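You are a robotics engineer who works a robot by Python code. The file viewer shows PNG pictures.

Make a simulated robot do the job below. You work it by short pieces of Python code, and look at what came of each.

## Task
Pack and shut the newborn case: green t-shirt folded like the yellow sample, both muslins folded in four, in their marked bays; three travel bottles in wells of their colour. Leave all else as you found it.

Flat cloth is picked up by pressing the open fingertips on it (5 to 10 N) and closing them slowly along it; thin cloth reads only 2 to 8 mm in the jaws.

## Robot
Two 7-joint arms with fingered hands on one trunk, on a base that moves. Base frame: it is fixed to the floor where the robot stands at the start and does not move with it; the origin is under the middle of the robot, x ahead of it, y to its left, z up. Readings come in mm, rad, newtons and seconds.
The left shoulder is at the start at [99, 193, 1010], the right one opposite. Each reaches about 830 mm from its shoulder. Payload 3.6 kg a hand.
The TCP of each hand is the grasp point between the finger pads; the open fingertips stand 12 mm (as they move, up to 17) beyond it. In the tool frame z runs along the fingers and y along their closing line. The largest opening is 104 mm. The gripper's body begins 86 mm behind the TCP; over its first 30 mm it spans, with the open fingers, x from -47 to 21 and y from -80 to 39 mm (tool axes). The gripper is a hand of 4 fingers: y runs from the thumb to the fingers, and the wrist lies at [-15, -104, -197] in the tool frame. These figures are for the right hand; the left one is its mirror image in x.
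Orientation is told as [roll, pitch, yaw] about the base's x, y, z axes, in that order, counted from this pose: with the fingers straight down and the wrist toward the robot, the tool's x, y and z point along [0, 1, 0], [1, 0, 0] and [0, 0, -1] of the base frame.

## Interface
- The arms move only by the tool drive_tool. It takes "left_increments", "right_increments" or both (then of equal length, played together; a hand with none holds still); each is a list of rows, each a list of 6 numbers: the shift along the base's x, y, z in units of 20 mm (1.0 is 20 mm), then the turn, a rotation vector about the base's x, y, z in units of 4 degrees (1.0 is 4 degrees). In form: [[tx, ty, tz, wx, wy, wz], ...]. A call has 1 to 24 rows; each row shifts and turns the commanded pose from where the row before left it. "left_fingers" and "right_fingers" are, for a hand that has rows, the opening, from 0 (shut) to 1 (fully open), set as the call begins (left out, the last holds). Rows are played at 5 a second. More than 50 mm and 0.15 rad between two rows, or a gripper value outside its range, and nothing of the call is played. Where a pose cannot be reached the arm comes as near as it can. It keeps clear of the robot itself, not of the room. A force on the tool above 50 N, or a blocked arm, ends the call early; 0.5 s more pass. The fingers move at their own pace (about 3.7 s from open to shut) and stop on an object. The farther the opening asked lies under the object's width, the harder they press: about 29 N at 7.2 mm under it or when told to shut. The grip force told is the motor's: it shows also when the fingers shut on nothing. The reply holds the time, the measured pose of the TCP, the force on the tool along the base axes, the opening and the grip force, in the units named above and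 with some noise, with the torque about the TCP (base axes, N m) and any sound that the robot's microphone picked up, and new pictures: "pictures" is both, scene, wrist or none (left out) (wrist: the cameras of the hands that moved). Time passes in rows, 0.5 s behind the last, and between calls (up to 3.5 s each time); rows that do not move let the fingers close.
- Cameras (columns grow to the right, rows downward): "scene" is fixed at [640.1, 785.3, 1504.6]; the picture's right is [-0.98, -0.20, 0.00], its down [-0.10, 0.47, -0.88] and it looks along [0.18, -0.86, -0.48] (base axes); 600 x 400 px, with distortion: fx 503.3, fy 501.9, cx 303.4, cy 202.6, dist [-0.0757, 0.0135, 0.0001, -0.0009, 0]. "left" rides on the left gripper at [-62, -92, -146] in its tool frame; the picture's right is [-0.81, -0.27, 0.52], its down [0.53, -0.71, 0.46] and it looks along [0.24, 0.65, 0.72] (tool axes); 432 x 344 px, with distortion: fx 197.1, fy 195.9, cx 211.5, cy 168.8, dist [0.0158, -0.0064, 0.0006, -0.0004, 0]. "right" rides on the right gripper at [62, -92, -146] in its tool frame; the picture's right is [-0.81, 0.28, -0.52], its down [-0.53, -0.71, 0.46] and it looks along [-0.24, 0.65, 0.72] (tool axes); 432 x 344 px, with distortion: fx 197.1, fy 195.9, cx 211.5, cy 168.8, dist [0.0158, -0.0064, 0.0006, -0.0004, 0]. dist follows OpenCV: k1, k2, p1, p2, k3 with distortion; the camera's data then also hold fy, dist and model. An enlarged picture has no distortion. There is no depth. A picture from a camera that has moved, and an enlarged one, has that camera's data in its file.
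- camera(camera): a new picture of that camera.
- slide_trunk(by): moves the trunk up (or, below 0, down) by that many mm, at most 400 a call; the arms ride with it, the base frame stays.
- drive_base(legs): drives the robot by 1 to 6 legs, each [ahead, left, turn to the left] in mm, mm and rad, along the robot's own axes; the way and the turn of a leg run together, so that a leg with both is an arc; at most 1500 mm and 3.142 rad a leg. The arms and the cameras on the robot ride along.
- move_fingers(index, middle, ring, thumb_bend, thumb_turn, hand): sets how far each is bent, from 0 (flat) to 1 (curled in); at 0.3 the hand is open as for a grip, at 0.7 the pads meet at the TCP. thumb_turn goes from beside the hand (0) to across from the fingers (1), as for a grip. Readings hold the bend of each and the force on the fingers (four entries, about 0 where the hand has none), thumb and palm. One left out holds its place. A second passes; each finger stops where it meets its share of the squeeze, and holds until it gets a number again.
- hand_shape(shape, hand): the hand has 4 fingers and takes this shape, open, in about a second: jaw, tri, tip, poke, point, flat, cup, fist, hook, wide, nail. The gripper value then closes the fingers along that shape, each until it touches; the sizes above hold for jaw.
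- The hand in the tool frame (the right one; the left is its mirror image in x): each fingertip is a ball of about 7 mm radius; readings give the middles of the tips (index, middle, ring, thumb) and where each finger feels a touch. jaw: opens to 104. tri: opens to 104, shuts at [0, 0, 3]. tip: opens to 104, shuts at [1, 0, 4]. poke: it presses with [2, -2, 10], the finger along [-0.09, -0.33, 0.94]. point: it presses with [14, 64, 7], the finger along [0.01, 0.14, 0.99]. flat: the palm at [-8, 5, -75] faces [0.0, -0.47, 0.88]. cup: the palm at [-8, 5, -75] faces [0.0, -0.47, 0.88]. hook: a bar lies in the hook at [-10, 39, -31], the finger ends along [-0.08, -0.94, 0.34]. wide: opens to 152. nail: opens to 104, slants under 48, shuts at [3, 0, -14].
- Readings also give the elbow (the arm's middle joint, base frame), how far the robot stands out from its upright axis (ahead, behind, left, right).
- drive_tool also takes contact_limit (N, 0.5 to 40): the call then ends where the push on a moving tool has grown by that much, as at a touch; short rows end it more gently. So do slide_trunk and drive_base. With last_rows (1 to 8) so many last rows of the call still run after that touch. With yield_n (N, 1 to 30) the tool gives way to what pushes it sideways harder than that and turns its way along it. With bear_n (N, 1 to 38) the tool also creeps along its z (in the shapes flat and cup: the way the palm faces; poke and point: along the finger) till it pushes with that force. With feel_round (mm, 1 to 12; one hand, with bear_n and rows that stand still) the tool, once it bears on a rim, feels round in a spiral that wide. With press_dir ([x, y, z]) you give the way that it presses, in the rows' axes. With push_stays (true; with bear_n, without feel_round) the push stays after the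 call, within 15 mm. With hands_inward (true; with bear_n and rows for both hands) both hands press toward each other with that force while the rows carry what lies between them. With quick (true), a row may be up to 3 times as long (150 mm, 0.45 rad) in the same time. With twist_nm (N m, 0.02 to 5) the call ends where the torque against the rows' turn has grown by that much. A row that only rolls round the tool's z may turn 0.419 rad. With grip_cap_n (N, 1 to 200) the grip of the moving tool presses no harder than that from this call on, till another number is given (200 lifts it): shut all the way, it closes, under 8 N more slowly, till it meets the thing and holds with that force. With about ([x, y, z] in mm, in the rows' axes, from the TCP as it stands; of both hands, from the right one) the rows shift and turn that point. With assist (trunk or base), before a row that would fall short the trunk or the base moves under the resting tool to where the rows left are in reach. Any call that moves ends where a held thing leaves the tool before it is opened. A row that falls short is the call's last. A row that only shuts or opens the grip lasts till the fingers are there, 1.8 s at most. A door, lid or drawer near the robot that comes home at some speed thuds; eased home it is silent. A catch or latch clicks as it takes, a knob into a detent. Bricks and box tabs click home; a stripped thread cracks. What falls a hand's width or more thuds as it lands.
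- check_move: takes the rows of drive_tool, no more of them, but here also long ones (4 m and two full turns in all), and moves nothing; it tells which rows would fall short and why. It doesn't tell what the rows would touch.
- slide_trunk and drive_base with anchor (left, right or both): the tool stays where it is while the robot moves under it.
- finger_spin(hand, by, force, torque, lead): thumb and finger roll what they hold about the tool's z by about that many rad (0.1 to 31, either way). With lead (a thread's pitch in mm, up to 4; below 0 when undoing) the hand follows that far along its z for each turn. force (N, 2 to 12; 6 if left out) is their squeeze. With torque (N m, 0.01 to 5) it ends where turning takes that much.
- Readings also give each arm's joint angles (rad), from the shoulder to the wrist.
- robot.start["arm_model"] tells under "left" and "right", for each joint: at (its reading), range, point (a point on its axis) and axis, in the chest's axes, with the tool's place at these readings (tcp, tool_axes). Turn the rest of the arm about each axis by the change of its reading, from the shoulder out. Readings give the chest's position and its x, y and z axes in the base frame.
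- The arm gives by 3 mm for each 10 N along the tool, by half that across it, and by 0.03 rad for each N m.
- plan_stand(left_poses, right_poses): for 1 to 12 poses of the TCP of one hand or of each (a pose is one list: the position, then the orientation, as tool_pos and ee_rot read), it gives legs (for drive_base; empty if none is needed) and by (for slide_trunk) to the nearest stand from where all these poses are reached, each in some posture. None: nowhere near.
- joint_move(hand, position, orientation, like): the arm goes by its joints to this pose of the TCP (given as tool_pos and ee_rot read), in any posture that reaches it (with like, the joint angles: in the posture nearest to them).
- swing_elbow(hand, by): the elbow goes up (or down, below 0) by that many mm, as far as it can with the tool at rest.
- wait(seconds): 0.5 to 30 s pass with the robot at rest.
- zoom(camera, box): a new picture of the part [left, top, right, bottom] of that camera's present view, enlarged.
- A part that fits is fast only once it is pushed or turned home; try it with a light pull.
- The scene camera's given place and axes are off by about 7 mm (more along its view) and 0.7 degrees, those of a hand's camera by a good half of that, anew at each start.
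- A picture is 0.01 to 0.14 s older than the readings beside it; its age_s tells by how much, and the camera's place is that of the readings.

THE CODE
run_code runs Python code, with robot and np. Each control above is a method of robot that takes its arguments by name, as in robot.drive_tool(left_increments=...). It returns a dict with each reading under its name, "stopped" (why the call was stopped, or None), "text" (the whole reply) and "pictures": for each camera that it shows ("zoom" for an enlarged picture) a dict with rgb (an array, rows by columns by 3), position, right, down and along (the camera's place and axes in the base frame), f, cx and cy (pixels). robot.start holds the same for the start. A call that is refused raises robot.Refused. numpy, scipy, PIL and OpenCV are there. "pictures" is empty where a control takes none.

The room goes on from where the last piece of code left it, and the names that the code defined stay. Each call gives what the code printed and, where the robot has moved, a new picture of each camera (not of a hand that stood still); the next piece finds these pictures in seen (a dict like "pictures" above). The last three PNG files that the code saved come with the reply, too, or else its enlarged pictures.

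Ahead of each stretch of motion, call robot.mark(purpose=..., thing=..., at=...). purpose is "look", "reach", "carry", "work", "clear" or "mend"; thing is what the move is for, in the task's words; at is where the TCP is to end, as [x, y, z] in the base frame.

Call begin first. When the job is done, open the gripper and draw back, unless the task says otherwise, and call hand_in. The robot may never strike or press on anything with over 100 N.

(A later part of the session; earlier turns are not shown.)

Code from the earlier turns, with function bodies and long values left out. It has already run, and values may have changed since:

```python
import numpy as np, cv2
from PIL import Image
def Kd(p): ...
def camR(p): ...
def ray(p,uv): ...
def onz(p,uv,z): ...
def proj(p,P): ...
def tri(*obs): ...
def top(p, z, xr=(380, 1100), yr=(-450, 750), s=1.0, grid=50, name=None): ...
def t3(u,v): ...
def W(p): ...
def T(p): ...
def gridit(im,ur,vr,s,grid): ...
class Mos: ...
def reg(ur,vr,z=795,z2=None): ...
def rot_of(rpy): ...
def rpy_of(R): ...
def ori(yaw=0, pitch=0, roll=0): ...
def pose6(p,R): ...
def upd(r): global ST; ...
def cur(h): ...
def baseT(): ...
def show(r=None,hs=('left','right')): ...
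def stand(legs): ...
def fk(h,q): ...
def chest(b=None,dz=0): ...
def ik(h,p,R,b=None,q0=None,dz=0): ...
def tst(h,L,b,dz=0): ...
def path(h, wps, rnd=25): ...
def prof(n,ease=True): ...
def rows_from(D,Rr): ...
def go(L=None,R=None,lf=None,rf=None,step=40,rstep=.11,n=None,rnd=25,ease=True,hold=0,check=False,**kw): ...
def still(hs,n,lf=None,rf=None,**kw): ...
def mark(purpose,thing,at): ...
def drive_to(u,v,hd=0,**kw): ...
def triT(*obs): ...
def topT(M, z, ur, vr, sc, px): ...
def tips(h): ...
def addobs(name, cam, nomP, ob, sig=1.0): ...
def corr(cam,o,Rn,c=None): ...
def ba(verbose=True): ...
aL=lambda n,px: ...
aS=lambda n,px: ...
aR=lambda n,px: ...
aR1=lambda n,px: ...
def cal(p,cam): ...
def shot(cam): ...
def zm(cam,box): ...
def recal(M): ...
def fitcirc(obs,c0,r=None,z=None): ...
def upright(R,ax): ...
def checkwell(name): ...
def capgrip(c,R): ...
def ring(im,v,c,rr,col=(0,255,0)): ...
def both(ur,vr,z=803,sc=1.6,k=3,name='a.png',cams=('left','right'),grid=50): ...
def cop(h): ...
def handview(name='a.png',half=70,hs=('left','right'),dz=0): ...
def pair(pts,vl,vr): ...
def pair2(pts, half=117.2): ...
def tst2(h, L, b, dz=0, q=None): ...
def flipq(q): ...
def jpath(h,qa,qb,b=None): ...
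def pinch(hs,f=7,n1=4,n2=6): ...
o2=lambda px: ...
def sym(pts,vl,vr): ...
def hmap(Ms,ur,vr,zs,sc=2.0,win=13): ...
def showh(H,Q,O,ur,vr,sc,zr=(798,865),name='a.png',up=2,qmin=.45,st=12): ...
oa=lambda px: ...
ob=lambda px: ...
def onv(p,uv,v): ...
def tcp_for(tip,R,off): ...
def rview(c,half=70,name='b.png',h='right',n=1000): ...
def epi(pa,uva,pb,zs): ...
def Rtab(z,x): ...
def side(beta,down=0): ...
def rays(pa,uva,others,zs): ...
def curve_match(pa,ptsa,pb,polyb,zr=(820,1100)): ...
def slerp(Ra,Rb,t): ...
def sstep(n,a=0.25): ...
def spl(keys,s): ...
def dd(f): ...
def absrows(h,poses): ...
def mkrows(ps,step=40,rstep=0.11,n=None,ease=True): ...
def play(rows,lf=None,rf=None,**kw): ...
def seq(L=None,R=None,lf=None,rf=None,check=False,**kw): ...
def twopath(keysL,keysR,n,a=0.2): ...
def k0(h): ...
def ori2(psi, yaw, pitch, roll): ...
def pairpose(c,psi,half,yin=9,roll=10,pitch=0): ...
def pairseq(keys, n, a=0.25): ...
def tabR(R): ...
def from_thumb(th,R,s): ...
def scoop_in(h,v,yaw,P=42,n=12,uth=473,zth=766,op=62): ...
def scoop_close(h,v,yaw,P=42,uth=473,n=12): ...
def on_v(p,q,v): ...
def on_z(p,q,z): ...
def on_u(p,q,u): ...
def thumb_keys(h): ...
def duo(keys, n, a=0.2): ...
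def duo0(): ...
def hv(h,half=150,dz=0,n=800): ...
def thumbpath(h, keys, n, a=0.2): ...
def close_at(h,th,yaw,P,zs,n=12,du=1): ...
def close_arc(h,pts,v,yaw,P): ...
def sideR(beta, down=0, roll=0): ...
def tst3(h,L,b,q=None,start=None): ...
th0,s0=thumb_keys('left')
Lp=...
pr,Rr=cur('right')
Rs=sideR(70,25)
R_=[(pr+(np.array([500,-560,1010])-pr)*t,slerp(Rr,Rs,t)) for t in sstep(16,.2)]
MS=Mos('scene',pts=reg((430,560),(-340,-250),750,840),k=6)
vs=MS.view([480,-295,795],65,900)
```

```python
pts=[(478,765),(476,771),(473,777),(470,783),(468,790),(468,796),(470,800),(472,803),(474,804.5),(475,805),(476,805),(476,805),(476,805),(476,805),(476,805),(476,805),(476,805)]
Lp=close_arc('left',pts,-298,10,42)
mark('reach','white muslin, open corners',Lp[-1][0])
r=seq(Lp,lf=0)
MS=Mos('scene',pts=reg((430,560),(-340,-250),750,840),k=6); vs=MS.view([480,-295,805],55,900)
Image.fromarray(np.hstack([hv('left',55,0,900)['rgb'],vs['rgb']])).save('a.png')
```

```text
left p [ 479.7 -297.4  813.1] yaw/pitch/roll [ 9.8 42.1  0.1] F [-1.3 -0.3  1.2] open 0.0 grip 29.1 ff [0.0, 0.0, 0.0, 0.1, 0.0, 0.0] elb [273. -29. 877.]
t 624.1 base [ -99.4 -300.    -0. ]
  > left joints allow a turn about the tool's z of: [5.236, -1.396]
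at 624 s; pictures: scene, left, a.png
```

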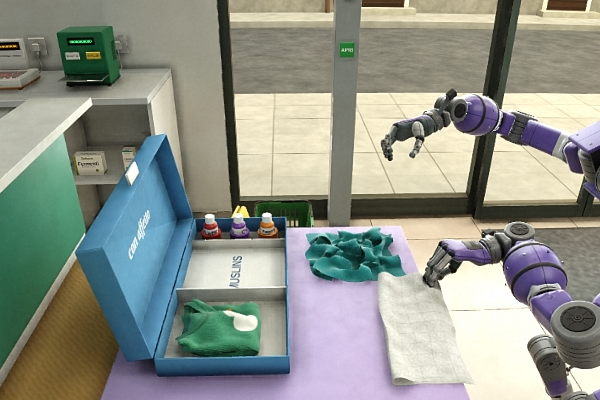

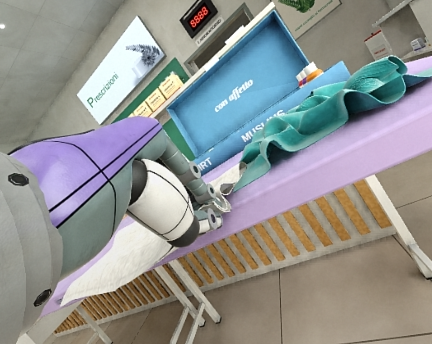

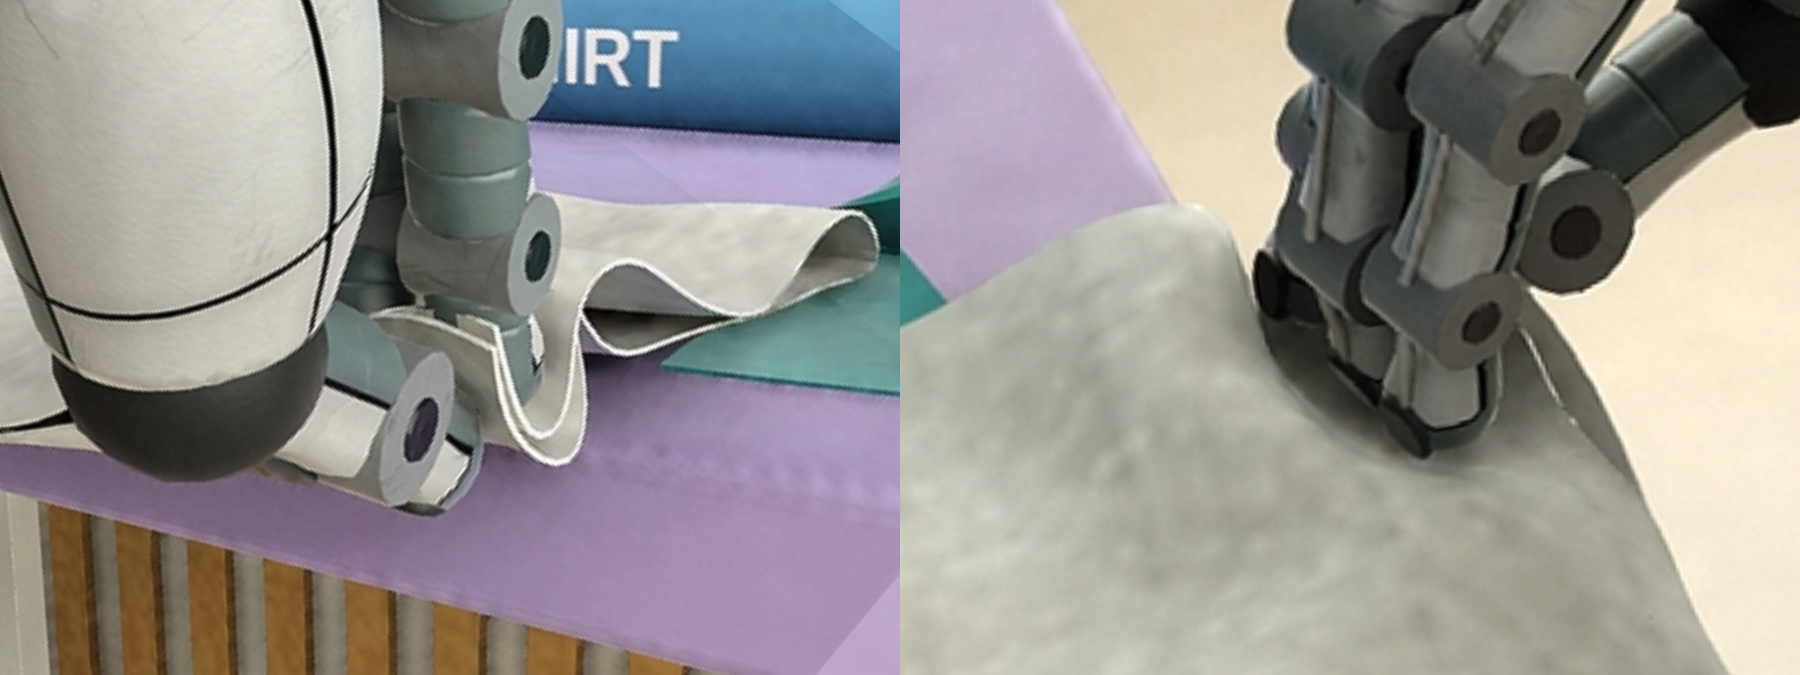

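```python
pl,Rl=cur('left'); R1=side(-70,35); s=sstep(22,0.2)
K=spl([[0,*pl,0],[.12,480,-294,850,0.02],[.4,484,-255,970,.25],[.7,492,-235,1090,.65],[1,505,-240,1190,1]],s)
L_=[(k[:3],slerp(Rl,R1,float(np.clip(k[3],0,1)))) for k in K]
ok=seq(L_,check=True)
if ok:
    mark('carry','white muslin',[505,-240,1190])
    r=seq(L_); r=upd(robot.wait(seconds=0.8))
    MS=Mos('scene',pts=reg((420,600),(-340,-150),830,1200),k=4); vs=MS.view([505,-250,1030],230,900)
    MR=Mos('right',pts=reg((420,600),(-340,-150),830,1200),k=3); vr=MR.view([505,-250,1020],200,900)
    Image.fromarray(np.hstack([vs['rgb'],vr['rgb']])).save('a.png')
```

```text
left 22 max step 26.5 max rot 0.091
every row is in reach
left p [ 505.1 -239.5 1189.2] yaw/pitch/roll [ 20.2  -0.5 -55.1] F [-0.  -0.1 -0.2] open 0.0 grip 29.2 ff [0.0, 0.1, 0.0, 0.0, 0.1, 0.0] elb [ 299.  -11. 1025.]
t 628.8 base [ -99.4 -300.    -0. ]
  > left joints allow a turn about the tool's z of: [2.618, -1.571]
at 630 s; pictures: scene, left, a.png
```

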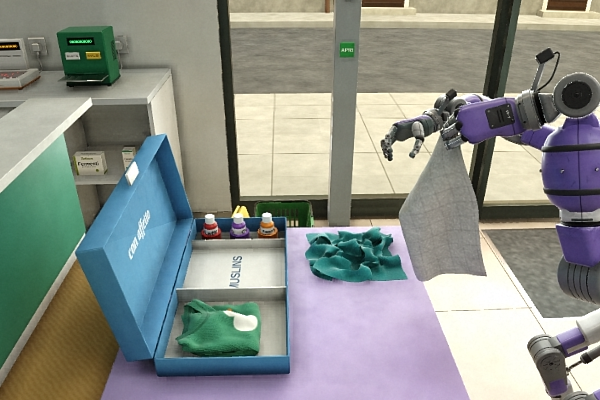

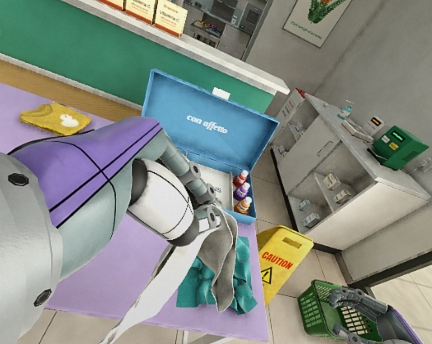

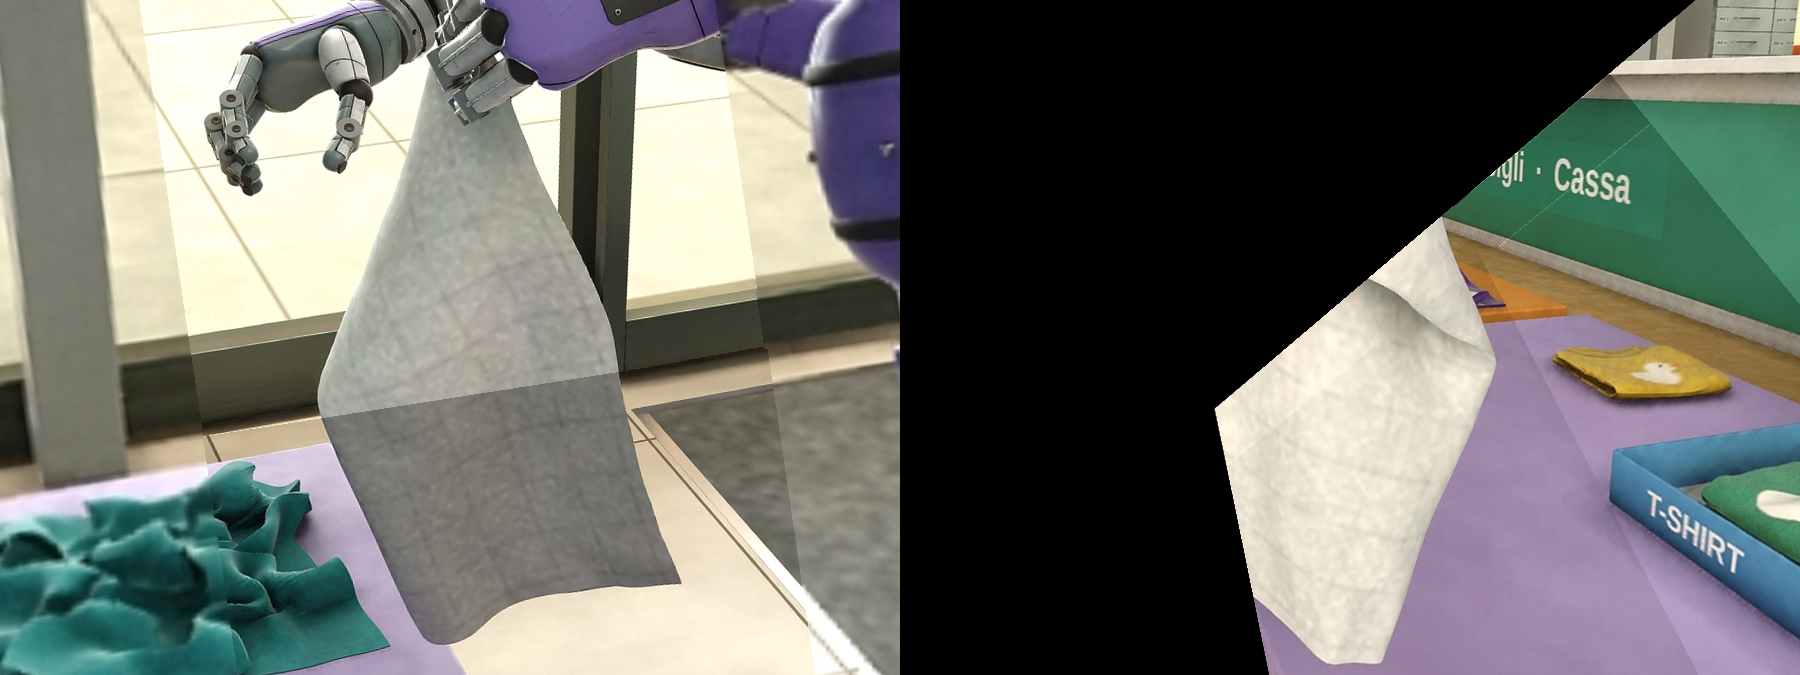

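```python
ML=Mos('left',pts=reg((440,600),(-340,-200),1000,1180),k=4); vl=ML.view([520,-275,1080],100,900)
MR=Mos('right',pts=reg((440,600),(-340,-220),960,1120),k=5); vr=MR.view([520,-275,1040],110,900)
Image.fromarray(np.hstack([vl['rgb'],vr['rgb']])).save('a.png')
print(T(vl['position']).round(0),T(vr['position']).round(0))
```

```text
[ 390. -194. 1327.] [ 378. -623. 1129.]
at 630 s; pictures: a.png
```

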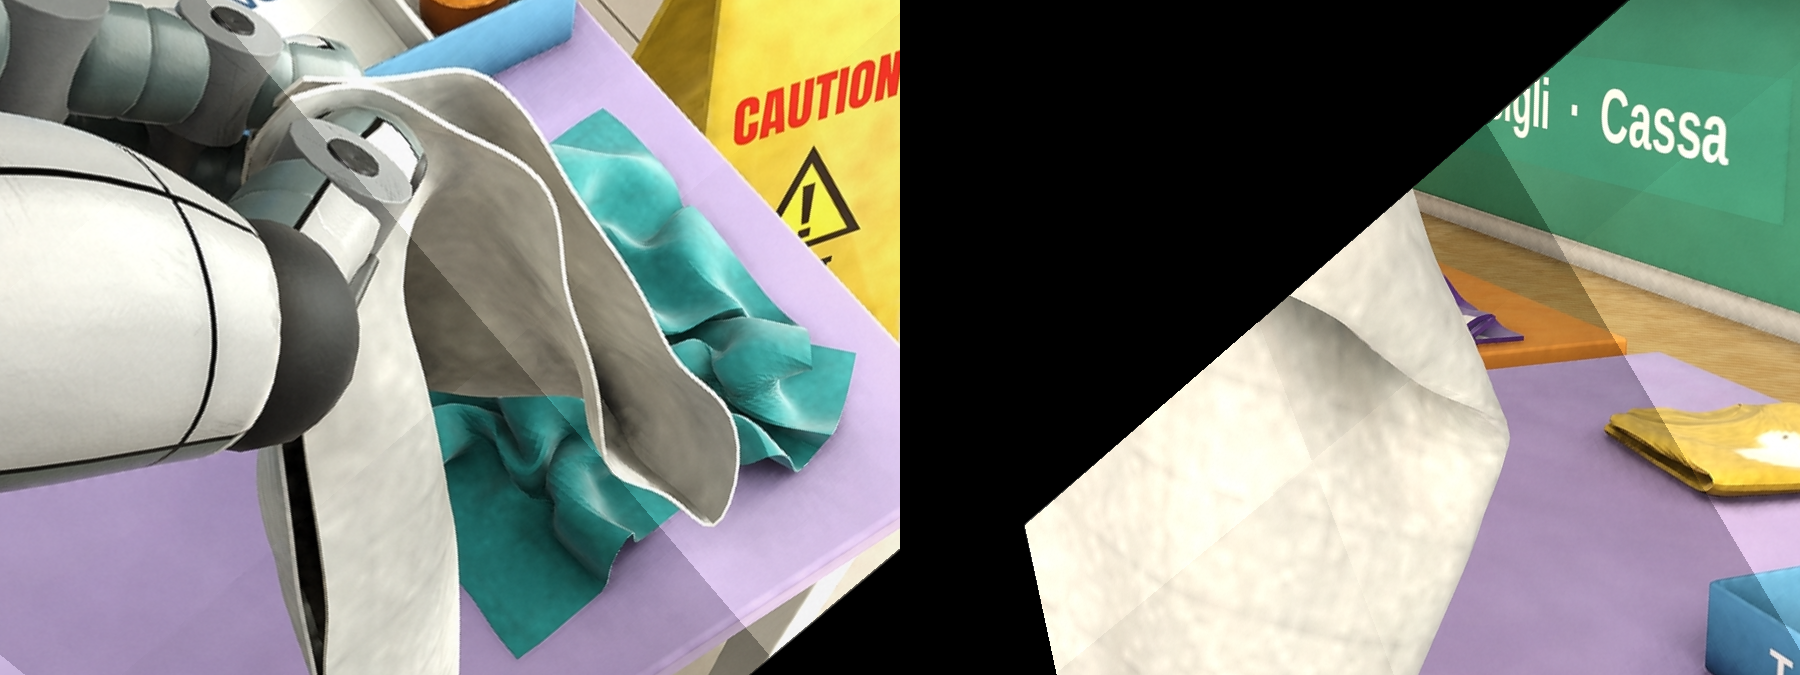

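```python
pl=cur('left')[0]
for z in (1110,1090,1070,1050):
    p=on_z(vl,(712,523),z); print(p.round(0),round(np.linalg.norm(p-pl)))
print('crease',triT((vr,(608,437)),(vs,(318,395))))
for px in [(395,297),(450,330),(520,385)]:
    print(px,[on_v(vr,px,v).round(0) for v in (-280,-300)])
curve_match(vr,[(395,297),(450,330),(520,385),(590,415)],vl,[(712,523),(660,490),(607,450),(583,398),(500,394),(430,392)],(950,1150))
```

```text
[ 446. -284. 1110.] 108
[ 451. -293. 1090.] 124
[ 456. -301. 1070.] 142
[ 462. -309. 1050.] 161
crease (array([ 573. , -259.4, 1004.2]), [0.3, 0.3])
(395, 297) [array([ 504., -280., 1052.]), array([ 497., -300., 1057.])]
(450, 330) [array([ 518., -280., 1043.]), array([ 510., -300., 1048.])]
(520, 385) [array([ 537., -280., 1028.]), array([ 527., -300., 1033.])]
(395, 297) [ 496.9 -299.2 1056.7] 1.1
(450, 330) [ 512.  -294.6 1046.8] 1.2
(520, 385) [ 537.2 -278.8 1027.2] 3.2
(590, 415) [ 553.1 -286.1 1019.7] 44.6
at 630 s; pictures: none, as the robot has not moved
```

```python
pl,Rl=cur('left'); pr,Rr=cur('right'); Rs=sideR(55,18); s=sstep(14,0.3)
L_=[(pl+(np.array([545,-225,1190])-pl)*t,side(-70+48*t,35)) for t in s]
R_=[(pr+(np.array([520,-358,1105])-pr)*t,slerp(Rr,Rs,t)) for t in s]
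ok=seq(L_,R_,check=True)
if ok:
    mark('reach','white muslin, folded corner',[560,-285,1080])
    r=seq(L_,R_,rf=50); r=upd(robot.wait(seconds=0.8))
    ML=Mos('left',pts=reg((500,620),(-340,-200),1000,1180),k=4); vl=ML.view([558,-285,1080],80,900)
    MR=Mos('right',pts=reg((500,620),(-340,-220),1000,1160),k=4); vr=MR.view([558,-285,1080],80,900)
    Image.fromarray(np.hstack([vl['rgb'],vr['rgb']])).save('a.png')
```

```text
left 14 max step 4.1 max rot 0.08
right 14 max step 21.3 max rot 0.028
every row is in reach
left p [ 545.2 -225.1 1190.5] yaw/pitch/roll [ 67.8   0.1 -55. ] F [ 0.4 -0.2 -0.7] open 0.0 grip 28.4 ff [0.0, 0.1, 0.0, 0.0, 0.1, 0.0] elb [ 284.  -32. 1122.]
right p [ 520.3 -358.  1105.1] yaw/pitch/roll [-34.8   0.4  72. ] F [2.3 1.7 0.6] open 47.5 grip 0.1 ff [0.1, 0.1, 0.0, 0.0, 0.1, 0.1] elb [ 244. -685.  992.]
t 633.6 base [ -99.4 -300.    -0. ]
  > left joints allow a turn about the tool's z of: [1.92, -0.873]
  > right joints allow a turn about the tool's z of: [1.396, -6.283]
at 635 s; pictures: scene, right, left, a.png
```

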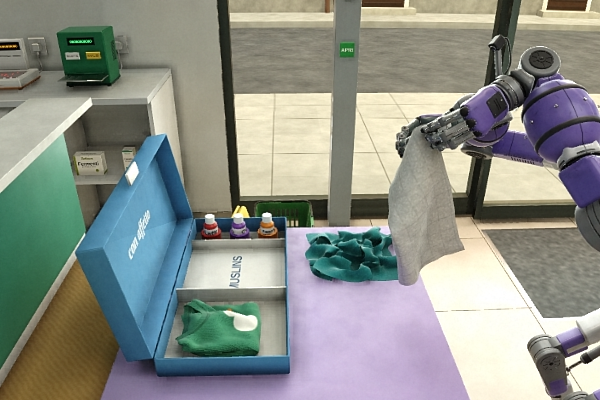

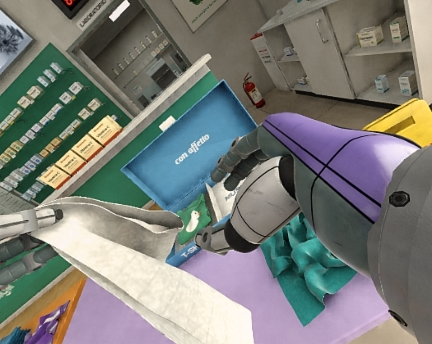

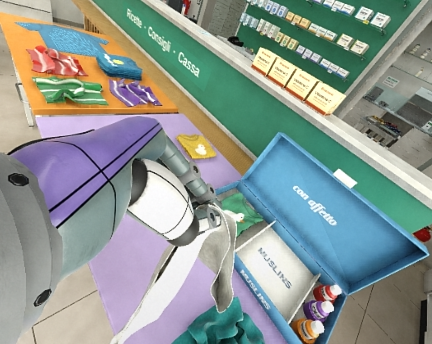

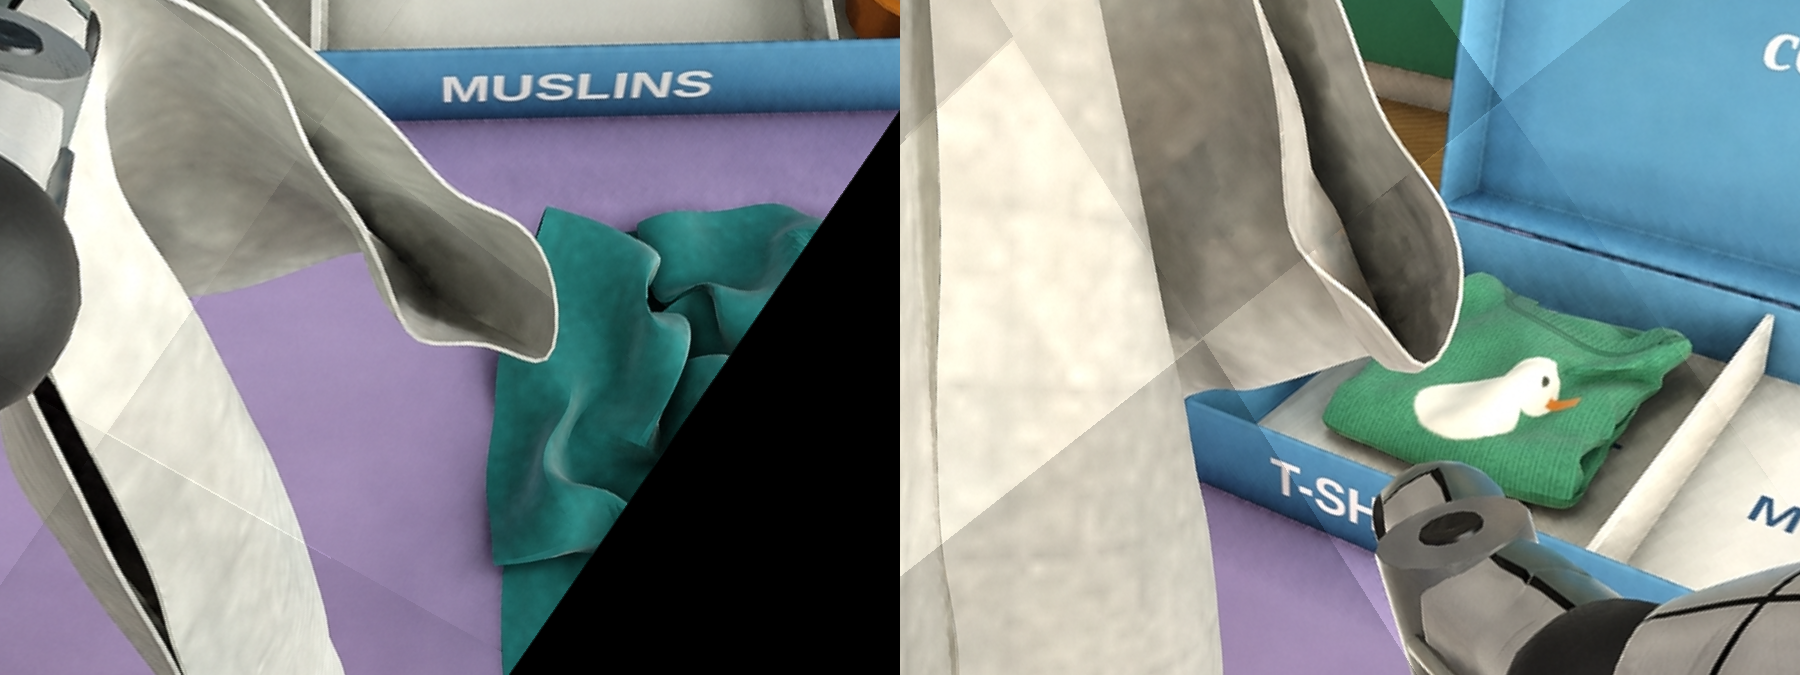

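```python
print(triT((vl,(543,361)),(vr,(522,366))))
print('inner'); curve_match(vl,[(500,352),(415,338),(385,270),(350,205),(305,140)],vr,[(522,366),(480,335),(410,260),(392,200),(385,100),(358,0)],(1000,1190))
print('outer'); curve_match(vl,[(556,320),(535,245),(455,190),(400,125)],vr,[(522,366),(555,330),(562,280),(550,210),(490,120),(438,0)],(1000,1190))
print('fold'); curve_match(vr,[(470,358),(400,375),(340,388),(290,395)],vl,[(543,361),(450,300),(360,254),(280,275),(200,296)],(950,1120))
```

```text
(array([ 552.7, -301.8, 1082.1]), [0.9, 0.9])
inner
(500, 352) [ 549.9 -293.3 1090.1] 0.9
(415, 338) [ 549.8 -278.9 1096.5] 16.9
(385, 270) [ 555.6 -274.5 1109.5] 1.4
(350, 205) [ 605.6 -265.5 1048.2] 0.6
(305, 140) [ 562.8 -263.9 1136.4] 0.2
outer
(556, 320) [ 558.6 -303.6 1084.5] 1.1
(535, 245) [ 570.5 -300.3 1090.4] 0.5
(455, 190) [ 595.5 -287.1 1069.2] 0.9
(400, 125) [ 616.8 -276.5 1060.7] 0.4
fold
(470, 358) [ 586.7 -271.7 1056.2] 0.7
(400, 375) [ 592.8 -249.9 1041.3] 0.8
(340, 388) [ 594.4 -231.7 1030.6] 1.4
(290, 395) [ 583.  -226.2 1033.1] 53.2
at 635 s; pictures: none, as the robot has not moved
```

```python
Rg=Rtab([.60,.64,-.48],[.2,.45,.85]); pg=np.array([566,-284,1085.]); zg=tabR(Rg)[:,2]
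pr,Rr=cur('right')
K=spl([[0,*pr,0],[.5,*(pg-45*zg),.85],[1,*pg,1]],sstep(9,0.25))
R_=[(k[:3],slerp(Rr,Rg,float(min(1,k[3])))) for k in K]
ok=seq(R=R_,check=True)
if ok:
    r=seq(R=R_,rf=44)
    ML=Mos('left',pts=reg((500,620),(-340,-200),1000,1180),k=4); vl=ML.view(pg,60,900)
    Image.fromarray(np.hstack([vl['rgb'],hv('right',55,0,900)['rgb']])).save('a.png')
```

```text
right 9 max step 14.0 max rot 0.067
every row is in reach
right p [ 566.4 -283.4 1085.1] yaw/pitch/roll [-38.7   8.1  61. ] F [2.5 1.6 1.1] open 44.8 grip 0.1 ff [0.0, 0.0, 0.0, 0.1, 0.0, 0.1] elb [ 293. -599. 1020.]
t 636.8 base [ -99.4 -300.    -0. ]
  > right joints allow a turn about the tool's z of: [1.571, -6.283]
at 637 s; pictures: scene, right, a.png
```

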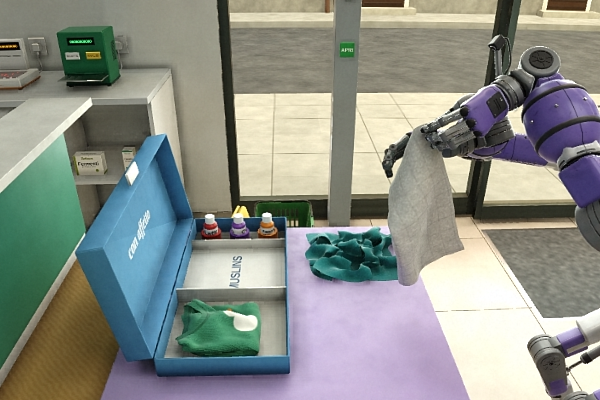

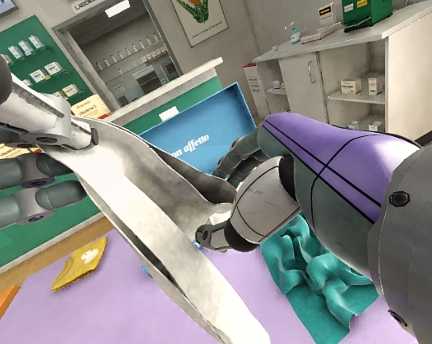

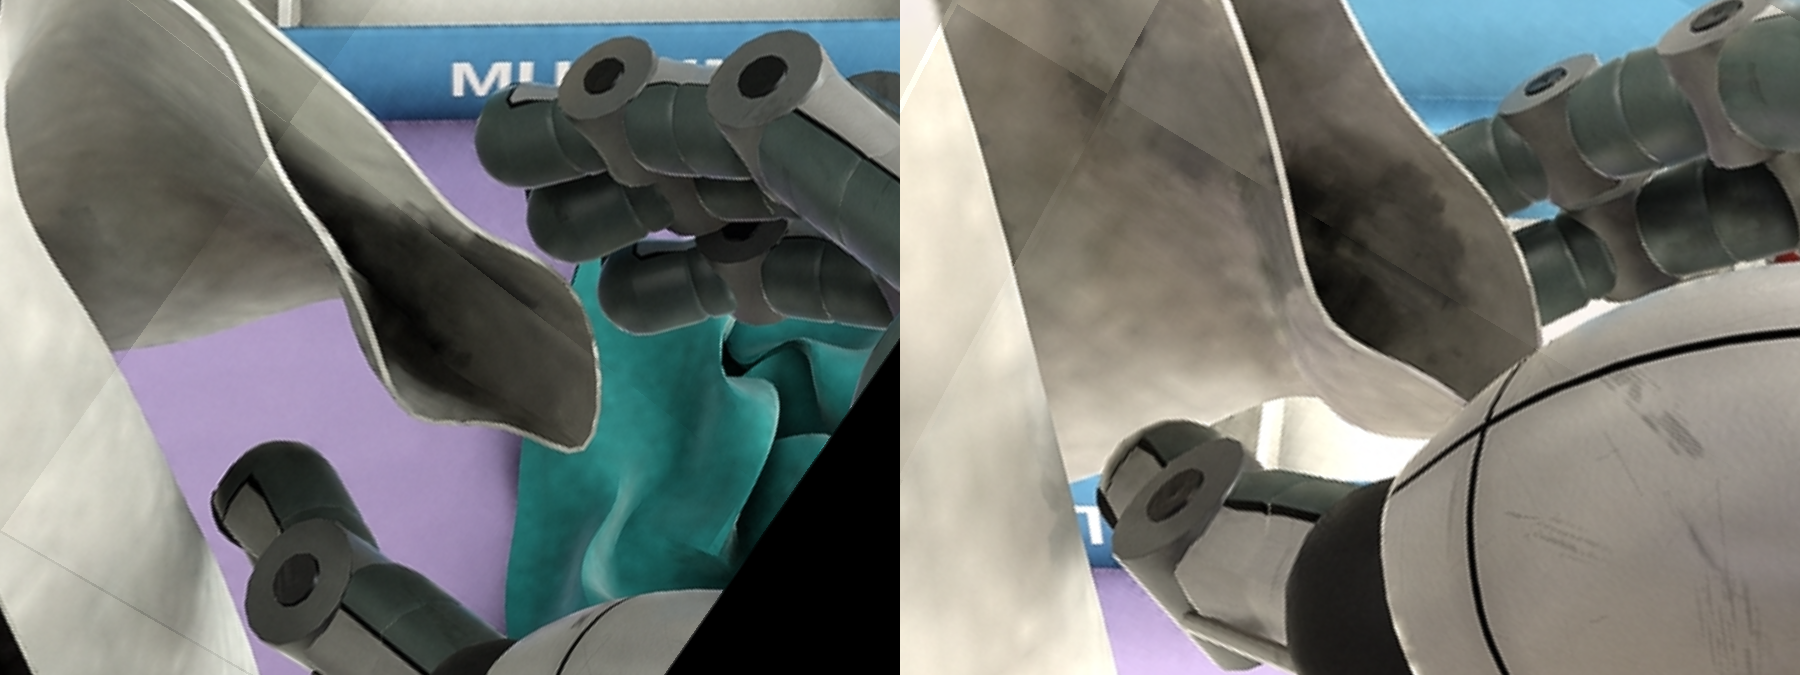

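```python
pr,Rr=cur('right'); xg=tabR(Rg)[:,0]
R_=[(pr+xg*3*min(1,(i+1)/3),Rg) for i in range(12)]
r=seq(R=R_,rf=0)
ML=Mos('left',pts=reg((500,620),(-340,-200),1000,1180),k=4); vl=ML.view(pg,60,900)
Image.fromarray(np.hstack([vl['rgb'],hv('right',55,0,900)['rgb']])).save('a.png')
print(np.linalg.norm(cur('left')[0]-cur('right')[0]))
```

```text
right p [ 566.5 -282.3 1087.2] yaw/pitch/roll [-38.7   8.1  61. ] F [2.8 1.2 0.7] open 0.0 grip 29.0 ff [0.0, 0.1, 0.1, 0.0, 0.1, 0.0] elb [ 293. -598. 1021.]
t 639.5 base [ -99.4 -300.    -0. ]
  > right joints allow a turn about the tool's z of: [1.571, -6.283]
119.72343129062075
at 640 s; pictures: scene, right, a.png
```

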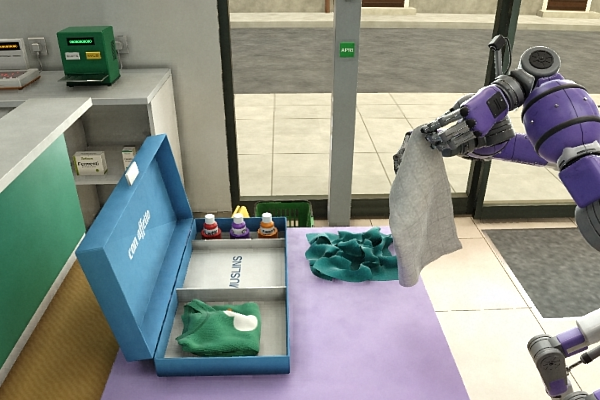

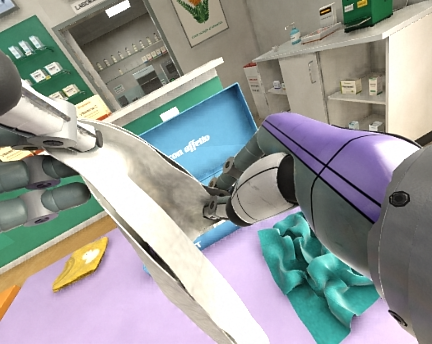

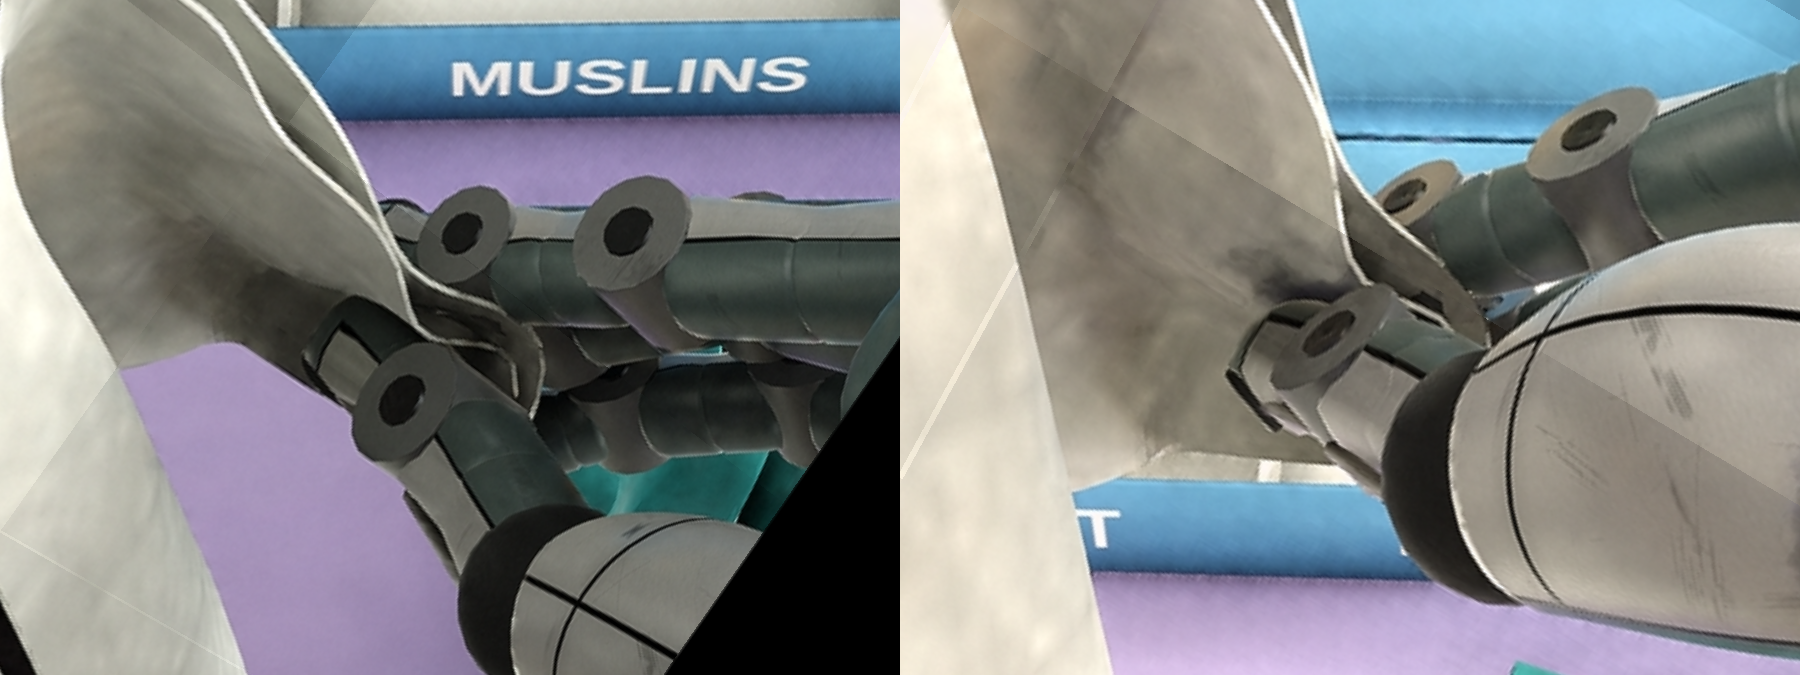

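```python
RLh=side(-65,45); RRh=ori(10,5)
for bu in (260,285,305):
    b=(bu,-300,0); print(b)
    tst3('left',[((765,-283,1170),RLh),((860,-283,1030),RLh),((1035,-283,945),side(-55,45)),((940,-283,950),slerp(RLh,ori(-75,35),.5)),((835,-283,826),ori(-80,22))],b)
    tst3('right',[((765,-404,1170),RRh),((860,-404,1030),RRh),((1035,-404,945),ori(10,18)),((940,-404,950),ori(10,12)),((845,-404,826),ori(8,-8))],b)
```

```text
(260, -300, 0)
l [ 765 -283 1170] err 0.0 worst 0 q [ 2.45  0.46 -0.75  1.94  1.17 -1.91  1.96] elb [ 636.   14. 1097.] marg 0.1 5
l [ 860 -283 1030] err 0.0 worst 0 q [ 2.1   0.56 -0.91  1.96  0.89 -1.57  1.87] elb [637.  39. 996.] marg 0.44 5
l [1035 -283  945] err 0.0 worst 0 q [ 2.06  0.31 -1.06  1.25  0.64 -1.19  1.73] elb [663. -36. 975.] marg 0.71 1
l [ 940 -283  950] err 0.0 worst 0 q [ 1.96  0.67 -1.08  1.59  1.28 -0.66  0.62] elb [616.  67. 957.] marg 0.92 3
l [ 835 -283  826] err 0.0 worst 0 q [ 1.75  0.66 -1.    1.59  1.83 -1.   -0.73] elb [600.  65. 907.] marg 0.93 3
r [ 765 -404 1170] err 0.0 worst 0 q [ 2.68  0.56 -0.96  1.63  1.42 -1.94  0.85] elb [ 600. -636. 1150.] marg 0.07 5
r [ 860 -404 1030] err 0.0 worst 0 q [ 2.37  0.63 -1.09  1.71  1.2  -1.64  0.81] elb [ 621. -653. 1065.] marg 0.37 5
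r [1035 -404  945] err 0.0 worst 0 q [ 2.19  0.45 -1.19  1.19  0.91 -1.06  0.58] elb [ 652. -602. 1013.] marg 0.78 0
r [ 940 -404  950] err 0.0 worst 0 q [ 2.19  0.62 -1.18  1.61  0.96 -1.32  0.77] elb [ 628. -650. 1016.] marg 0.68 5
r [ 845 -404  826] err 0.0 worst 0 q [ 2.05  0.68 -1.26  1.8   1.07 -1.49  0.92] elb [ 616. -666.  975.] marg 0.52 5
(285, -300, 0)
l [ 765 -283 1170] err 0.0 worst 0 q [ 2.46  0.46 -0.73  2.    1.22 -1.96  2.02] elb [ 659.   15. 1102.] marg 0.05 5
l [ 860 -283 1030] err 0.0 worst 0 q [ 2.1   0.58 -0.9   2.06  0.9  -1.62  1.92] elb [659.  45. 997.] marg 0.38 5
l [1035 -283  945] err 0.0 worst 0 q [ 2.03  0.36 -1.06  1.4   0.63 -1.25  1.8 ] elb [683. -19. 970.] marg 0.75 5
l [ 940 -283  950] err 0.0 worst 0 q [ 1.97  0.73 -1.11  1.72  1.21 -0.65  0.74] elb [630.  83. 961.] marg 0.8 3
l [ 835 -283  826] err 0.0 worst 0 q [ 1.75  0.73 -1.05  1.71  1.83 -0.93 -0.67] elb [614.  83. 912.] marg 0.8 3
r [ 765 -404 1170] err 0.0 worst 0 q [ 2.69  0.58 -0.94  1.71  1.47 -1.98  0.92] elb [ 621. -641. 1151.] marg 0.03 5
r [ 860 -404 1030] err 0.0 worst 0 q [ 2.37  0.66 -1.07  1.81  1.22 -1.68  0.87] elb [ 641. -663. 1064.] marg 0.33 5
r [1035 -404  945] err 0.0 worst 0 q [ 2.17  0.52 -1.19  1.35  0.88 -1.12  0.66] elb [ 668. -622. 1008.] marg 0.8 0
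r [ 940 -404  950] err 0.0 worst 0 q [ 2.18  0.66 -1.17  1.73  0.96 -1.37  0.83] elb [ 646. -663. 1013.] marg 0.64 5
r [ 845 -404  826] err 0.0 worst 0 q [ 2.03  0.72 -1.25  1.92  1.07 -1.52  0.99] elb [ 634. -676.  973.] marg 0.49 5
(305, -300, 0)
l [ 765 -283 1170] err 0.0 worst 0 q [ 2.5   0.48 -0.74  2.05  1.28 -1.97  2.09] elb [ 674.   19. 1112.] marg 0.04 5
l [ 860 -283 1030] err 0.0 worst 0 q [ 2.13  0.6  -0.92  2.13  0.94 -1.64  1.99] elb [ 675.   52. 1004.] marg 0.36 5
l [1035 -283  945] err 0.0 worst 0 q [ 2.04  0.41 -1.09  1.51  0.64 -1.29  1.86] elb [699.  -5. 971.] marg 0.71 5
l [ 940 -283  950] err 0.0 worst 0 q [ 2.    0.79 -1.17  1.81  1.16 -0.63  0.85] elb [641.  96. 969.] marg 0.7 3
l [ 835 -283  826] err 0.0 worst 0 q [ 1.78  0.79 -1.11  1.81  1.84 -0.87 -0.63] elb [626.  97. 922.] marg 0.71 3
r [ 765 -404 1170] err 0.0 worst 0 q [ 2.72  0.6  -0.94  1.77  1.53 -1.99  0.98] elb [ 633. -648. 1157.] marg 0.02 5
r [ 860 -404 1030] err 0.0 worst 0 q [ 2.39  0.7  -1.09  1.89  1.26 -1.69  0.93] elb [ 653. -671. 1069.] marg 0.32 5
r [1035 -404  945] err 0.0 worst 0 q [ 2.18  0.57 -1.21  1.46  0.88 -1.15  0.73] elb [ 681. -637. 1010.] marg 0.79 0
r [ 940 -404  950] err 0.0 worst 0 q [ 2.2   0.71 -1.19  1.82  0.98 -1.39  0.88] elb [ 659. -673. 1018.] marg 0.62 5
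r [ 845 -404  826] err 0.0 worst 0 q [ 2.05  0.75 -1.28  2.    1.09 -1.53  1.05] elb [ 648. -685.  978.] marg 0.48 5
at 640 s; pictures: none, as the robot has not moved
```

```python
pl,Rl=cur('left'); pr,Rr=cur('right'); s=sstep(16,0.2); RRh=ori(10,10)
c0=(pl+pr)/2; d0=pl-pr; D0=np.linalg.norm(d0); d1=np.array([0,1.,0])
L_=[];R_=[]
for t in s:
    a=np.arccos(d0@d1/D0); d=(np.sin((1-t)*a)*d0/D0+np.sin(t*a)*d1)/np.sin(a)
    D=D0+(120-D0)*t-4*np.sin(np.pi*t)
    c=c0+(np.array([445,-343,1172])-c0)*t+np.array([0,0,22*np.sin(np.pi*t)])
    L_.append((c+d*D/2,slerp(Rl,RLh,t))); R_.append((c-d*D/2,slerp(Rr,RRh,t)))
ok=seq(L_,R_,check=True)
if ok:
    mark('carry','white muslin',[765,-343,1172])
    r=seq(L_,R_)
    handview('a.png',half=110,dz=-30)
    MS=Mos('scene',pts=reg((380,520),(-430,-250),840,1200),k=4); vs=MS.view([445,-343,1010],230,900); Image.fromarray(vs['rgb']).save('b.png')
```

```text
left 16 max step 11.3 max rot 0.058
right 16 max step 16.9 max rot 0.092
every row is in reach
left p [ 444.9 -283.2 1171.8] yaw/pitch/roll [ 25.2  -0.3 -45.1] F [ 0.3 -0.6  0.1] open 0.0 grip 29.1 ff [0.0, 0.1, 0.0, 0.1, 0.1, 0.0] elb [ 272.   20. 1104.]
right p [ 445.1 -403.  1172.7] yaw/pitch/roll [10.3 10.   0.2] F [1.2 1.1 0.3] open 0.0 grip 28.5 ff [0.0, 0.0, 0.0, 0.0, 0.0, 0.0] elb [ 238. -640. 1150.]
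t 643.7 base [ -99.4 -300.    -0. ]
  > left joints allow a turn about the tool's z of: [3.316, -1.571]
  > right joints allow a turn about the tool's z of: [0.698, -1.745]
at 644 s; pictures: scene, right, left, a.png, b.png
```

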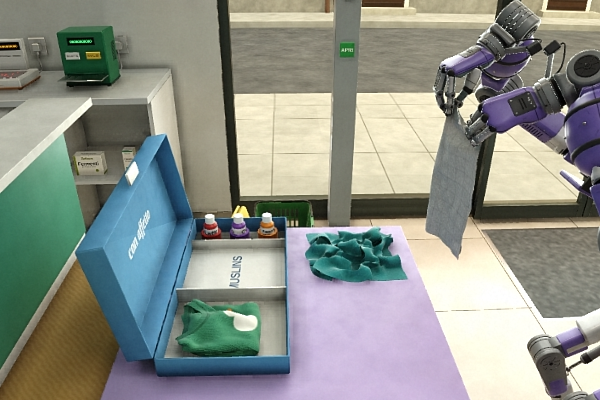

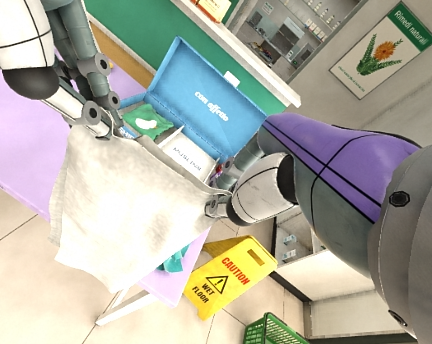

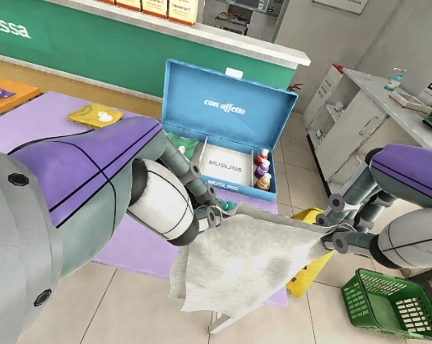

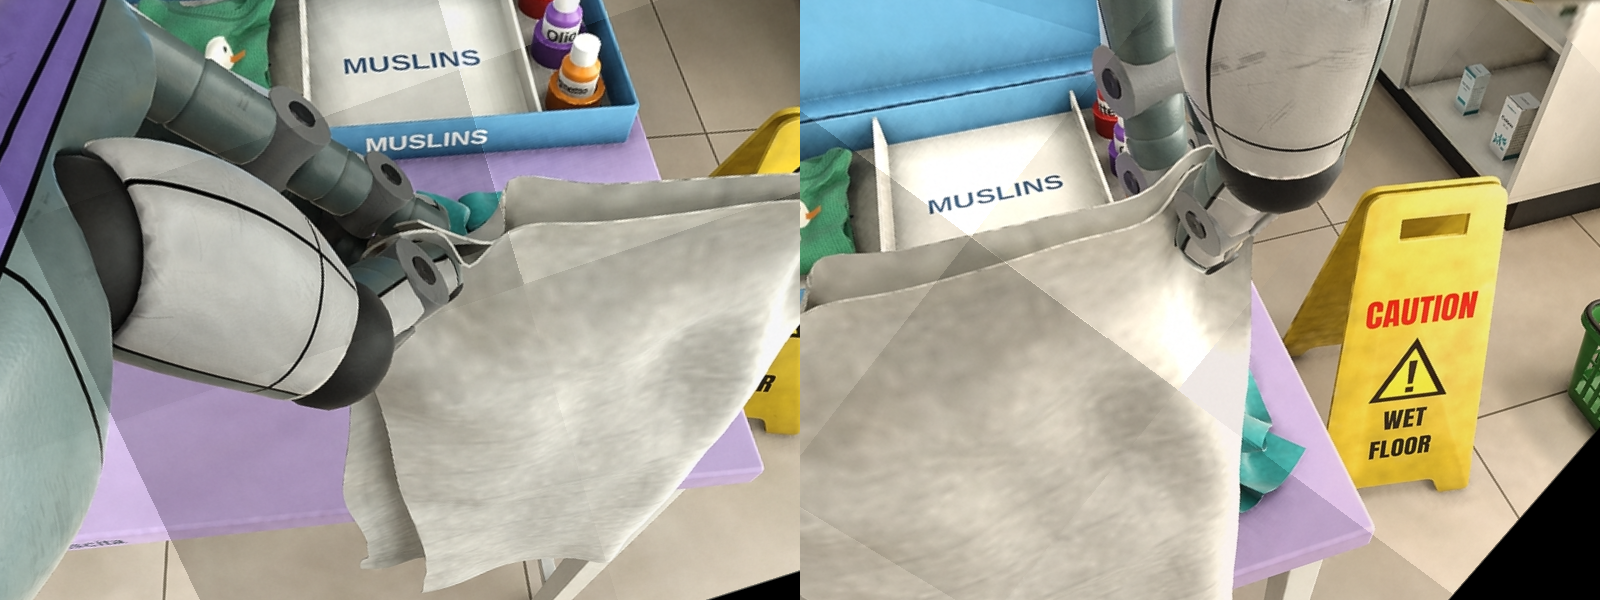

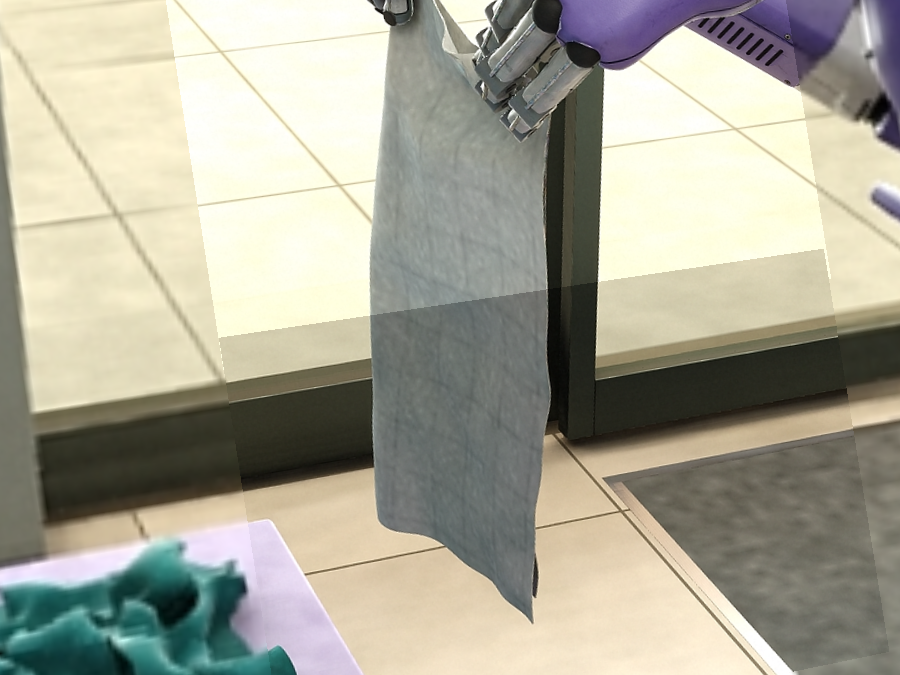

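```python
vl=hv('left',110,-30)
print(triT((vs,(533,622)),(vl,(361,567))),triT((vs,(537,597)),(vl,(424,591))),triT((vs,(380,525)),(vl,(605,558))))
r=drive_to(222,-300,0)
MS=Mos('scene',pts=reg((700,830),(-430,-250),840,1000),k=4); vs=MS.view([765,-343,930],150,900); Image.fromarray(vs['rgb']).save('b.png')
```

```text
(array([ 431.6, -260.4,  884.8]), [0.3, 0.3]) (array([ 416.2, -293.3,  876.9]), [0.7, 0.7]) (array([ 443.5, -413.1,  853.3]), [16.8, 16.8])
left p [ 765.2 -286.9 1171.6] yaw/pitch/roll [ 25.1  -0.1 -44.7] F [ 0.1 -0.5 -0.2] open 0.0 grip 28.9 ff [0.0, 0.1, 0.0, 0.0, 0.0, 0.1] elb [ 592.   16. 1105.]
right p [ 765.4 -406.6 1172.4] yaw/pitch/roll [10.  10.1  0.2] F [0.9 1.1 0.5] open 0.0 grip 29.2 ff [0.0, 0.0, 0.0, 0.0, 0.0, 0.1] elb [ 557. -642. 1149.]
t 646.7 base [ 218.8 -299.6   -0.4]
at 647 s; pictures: scene, right, left, b.png
```

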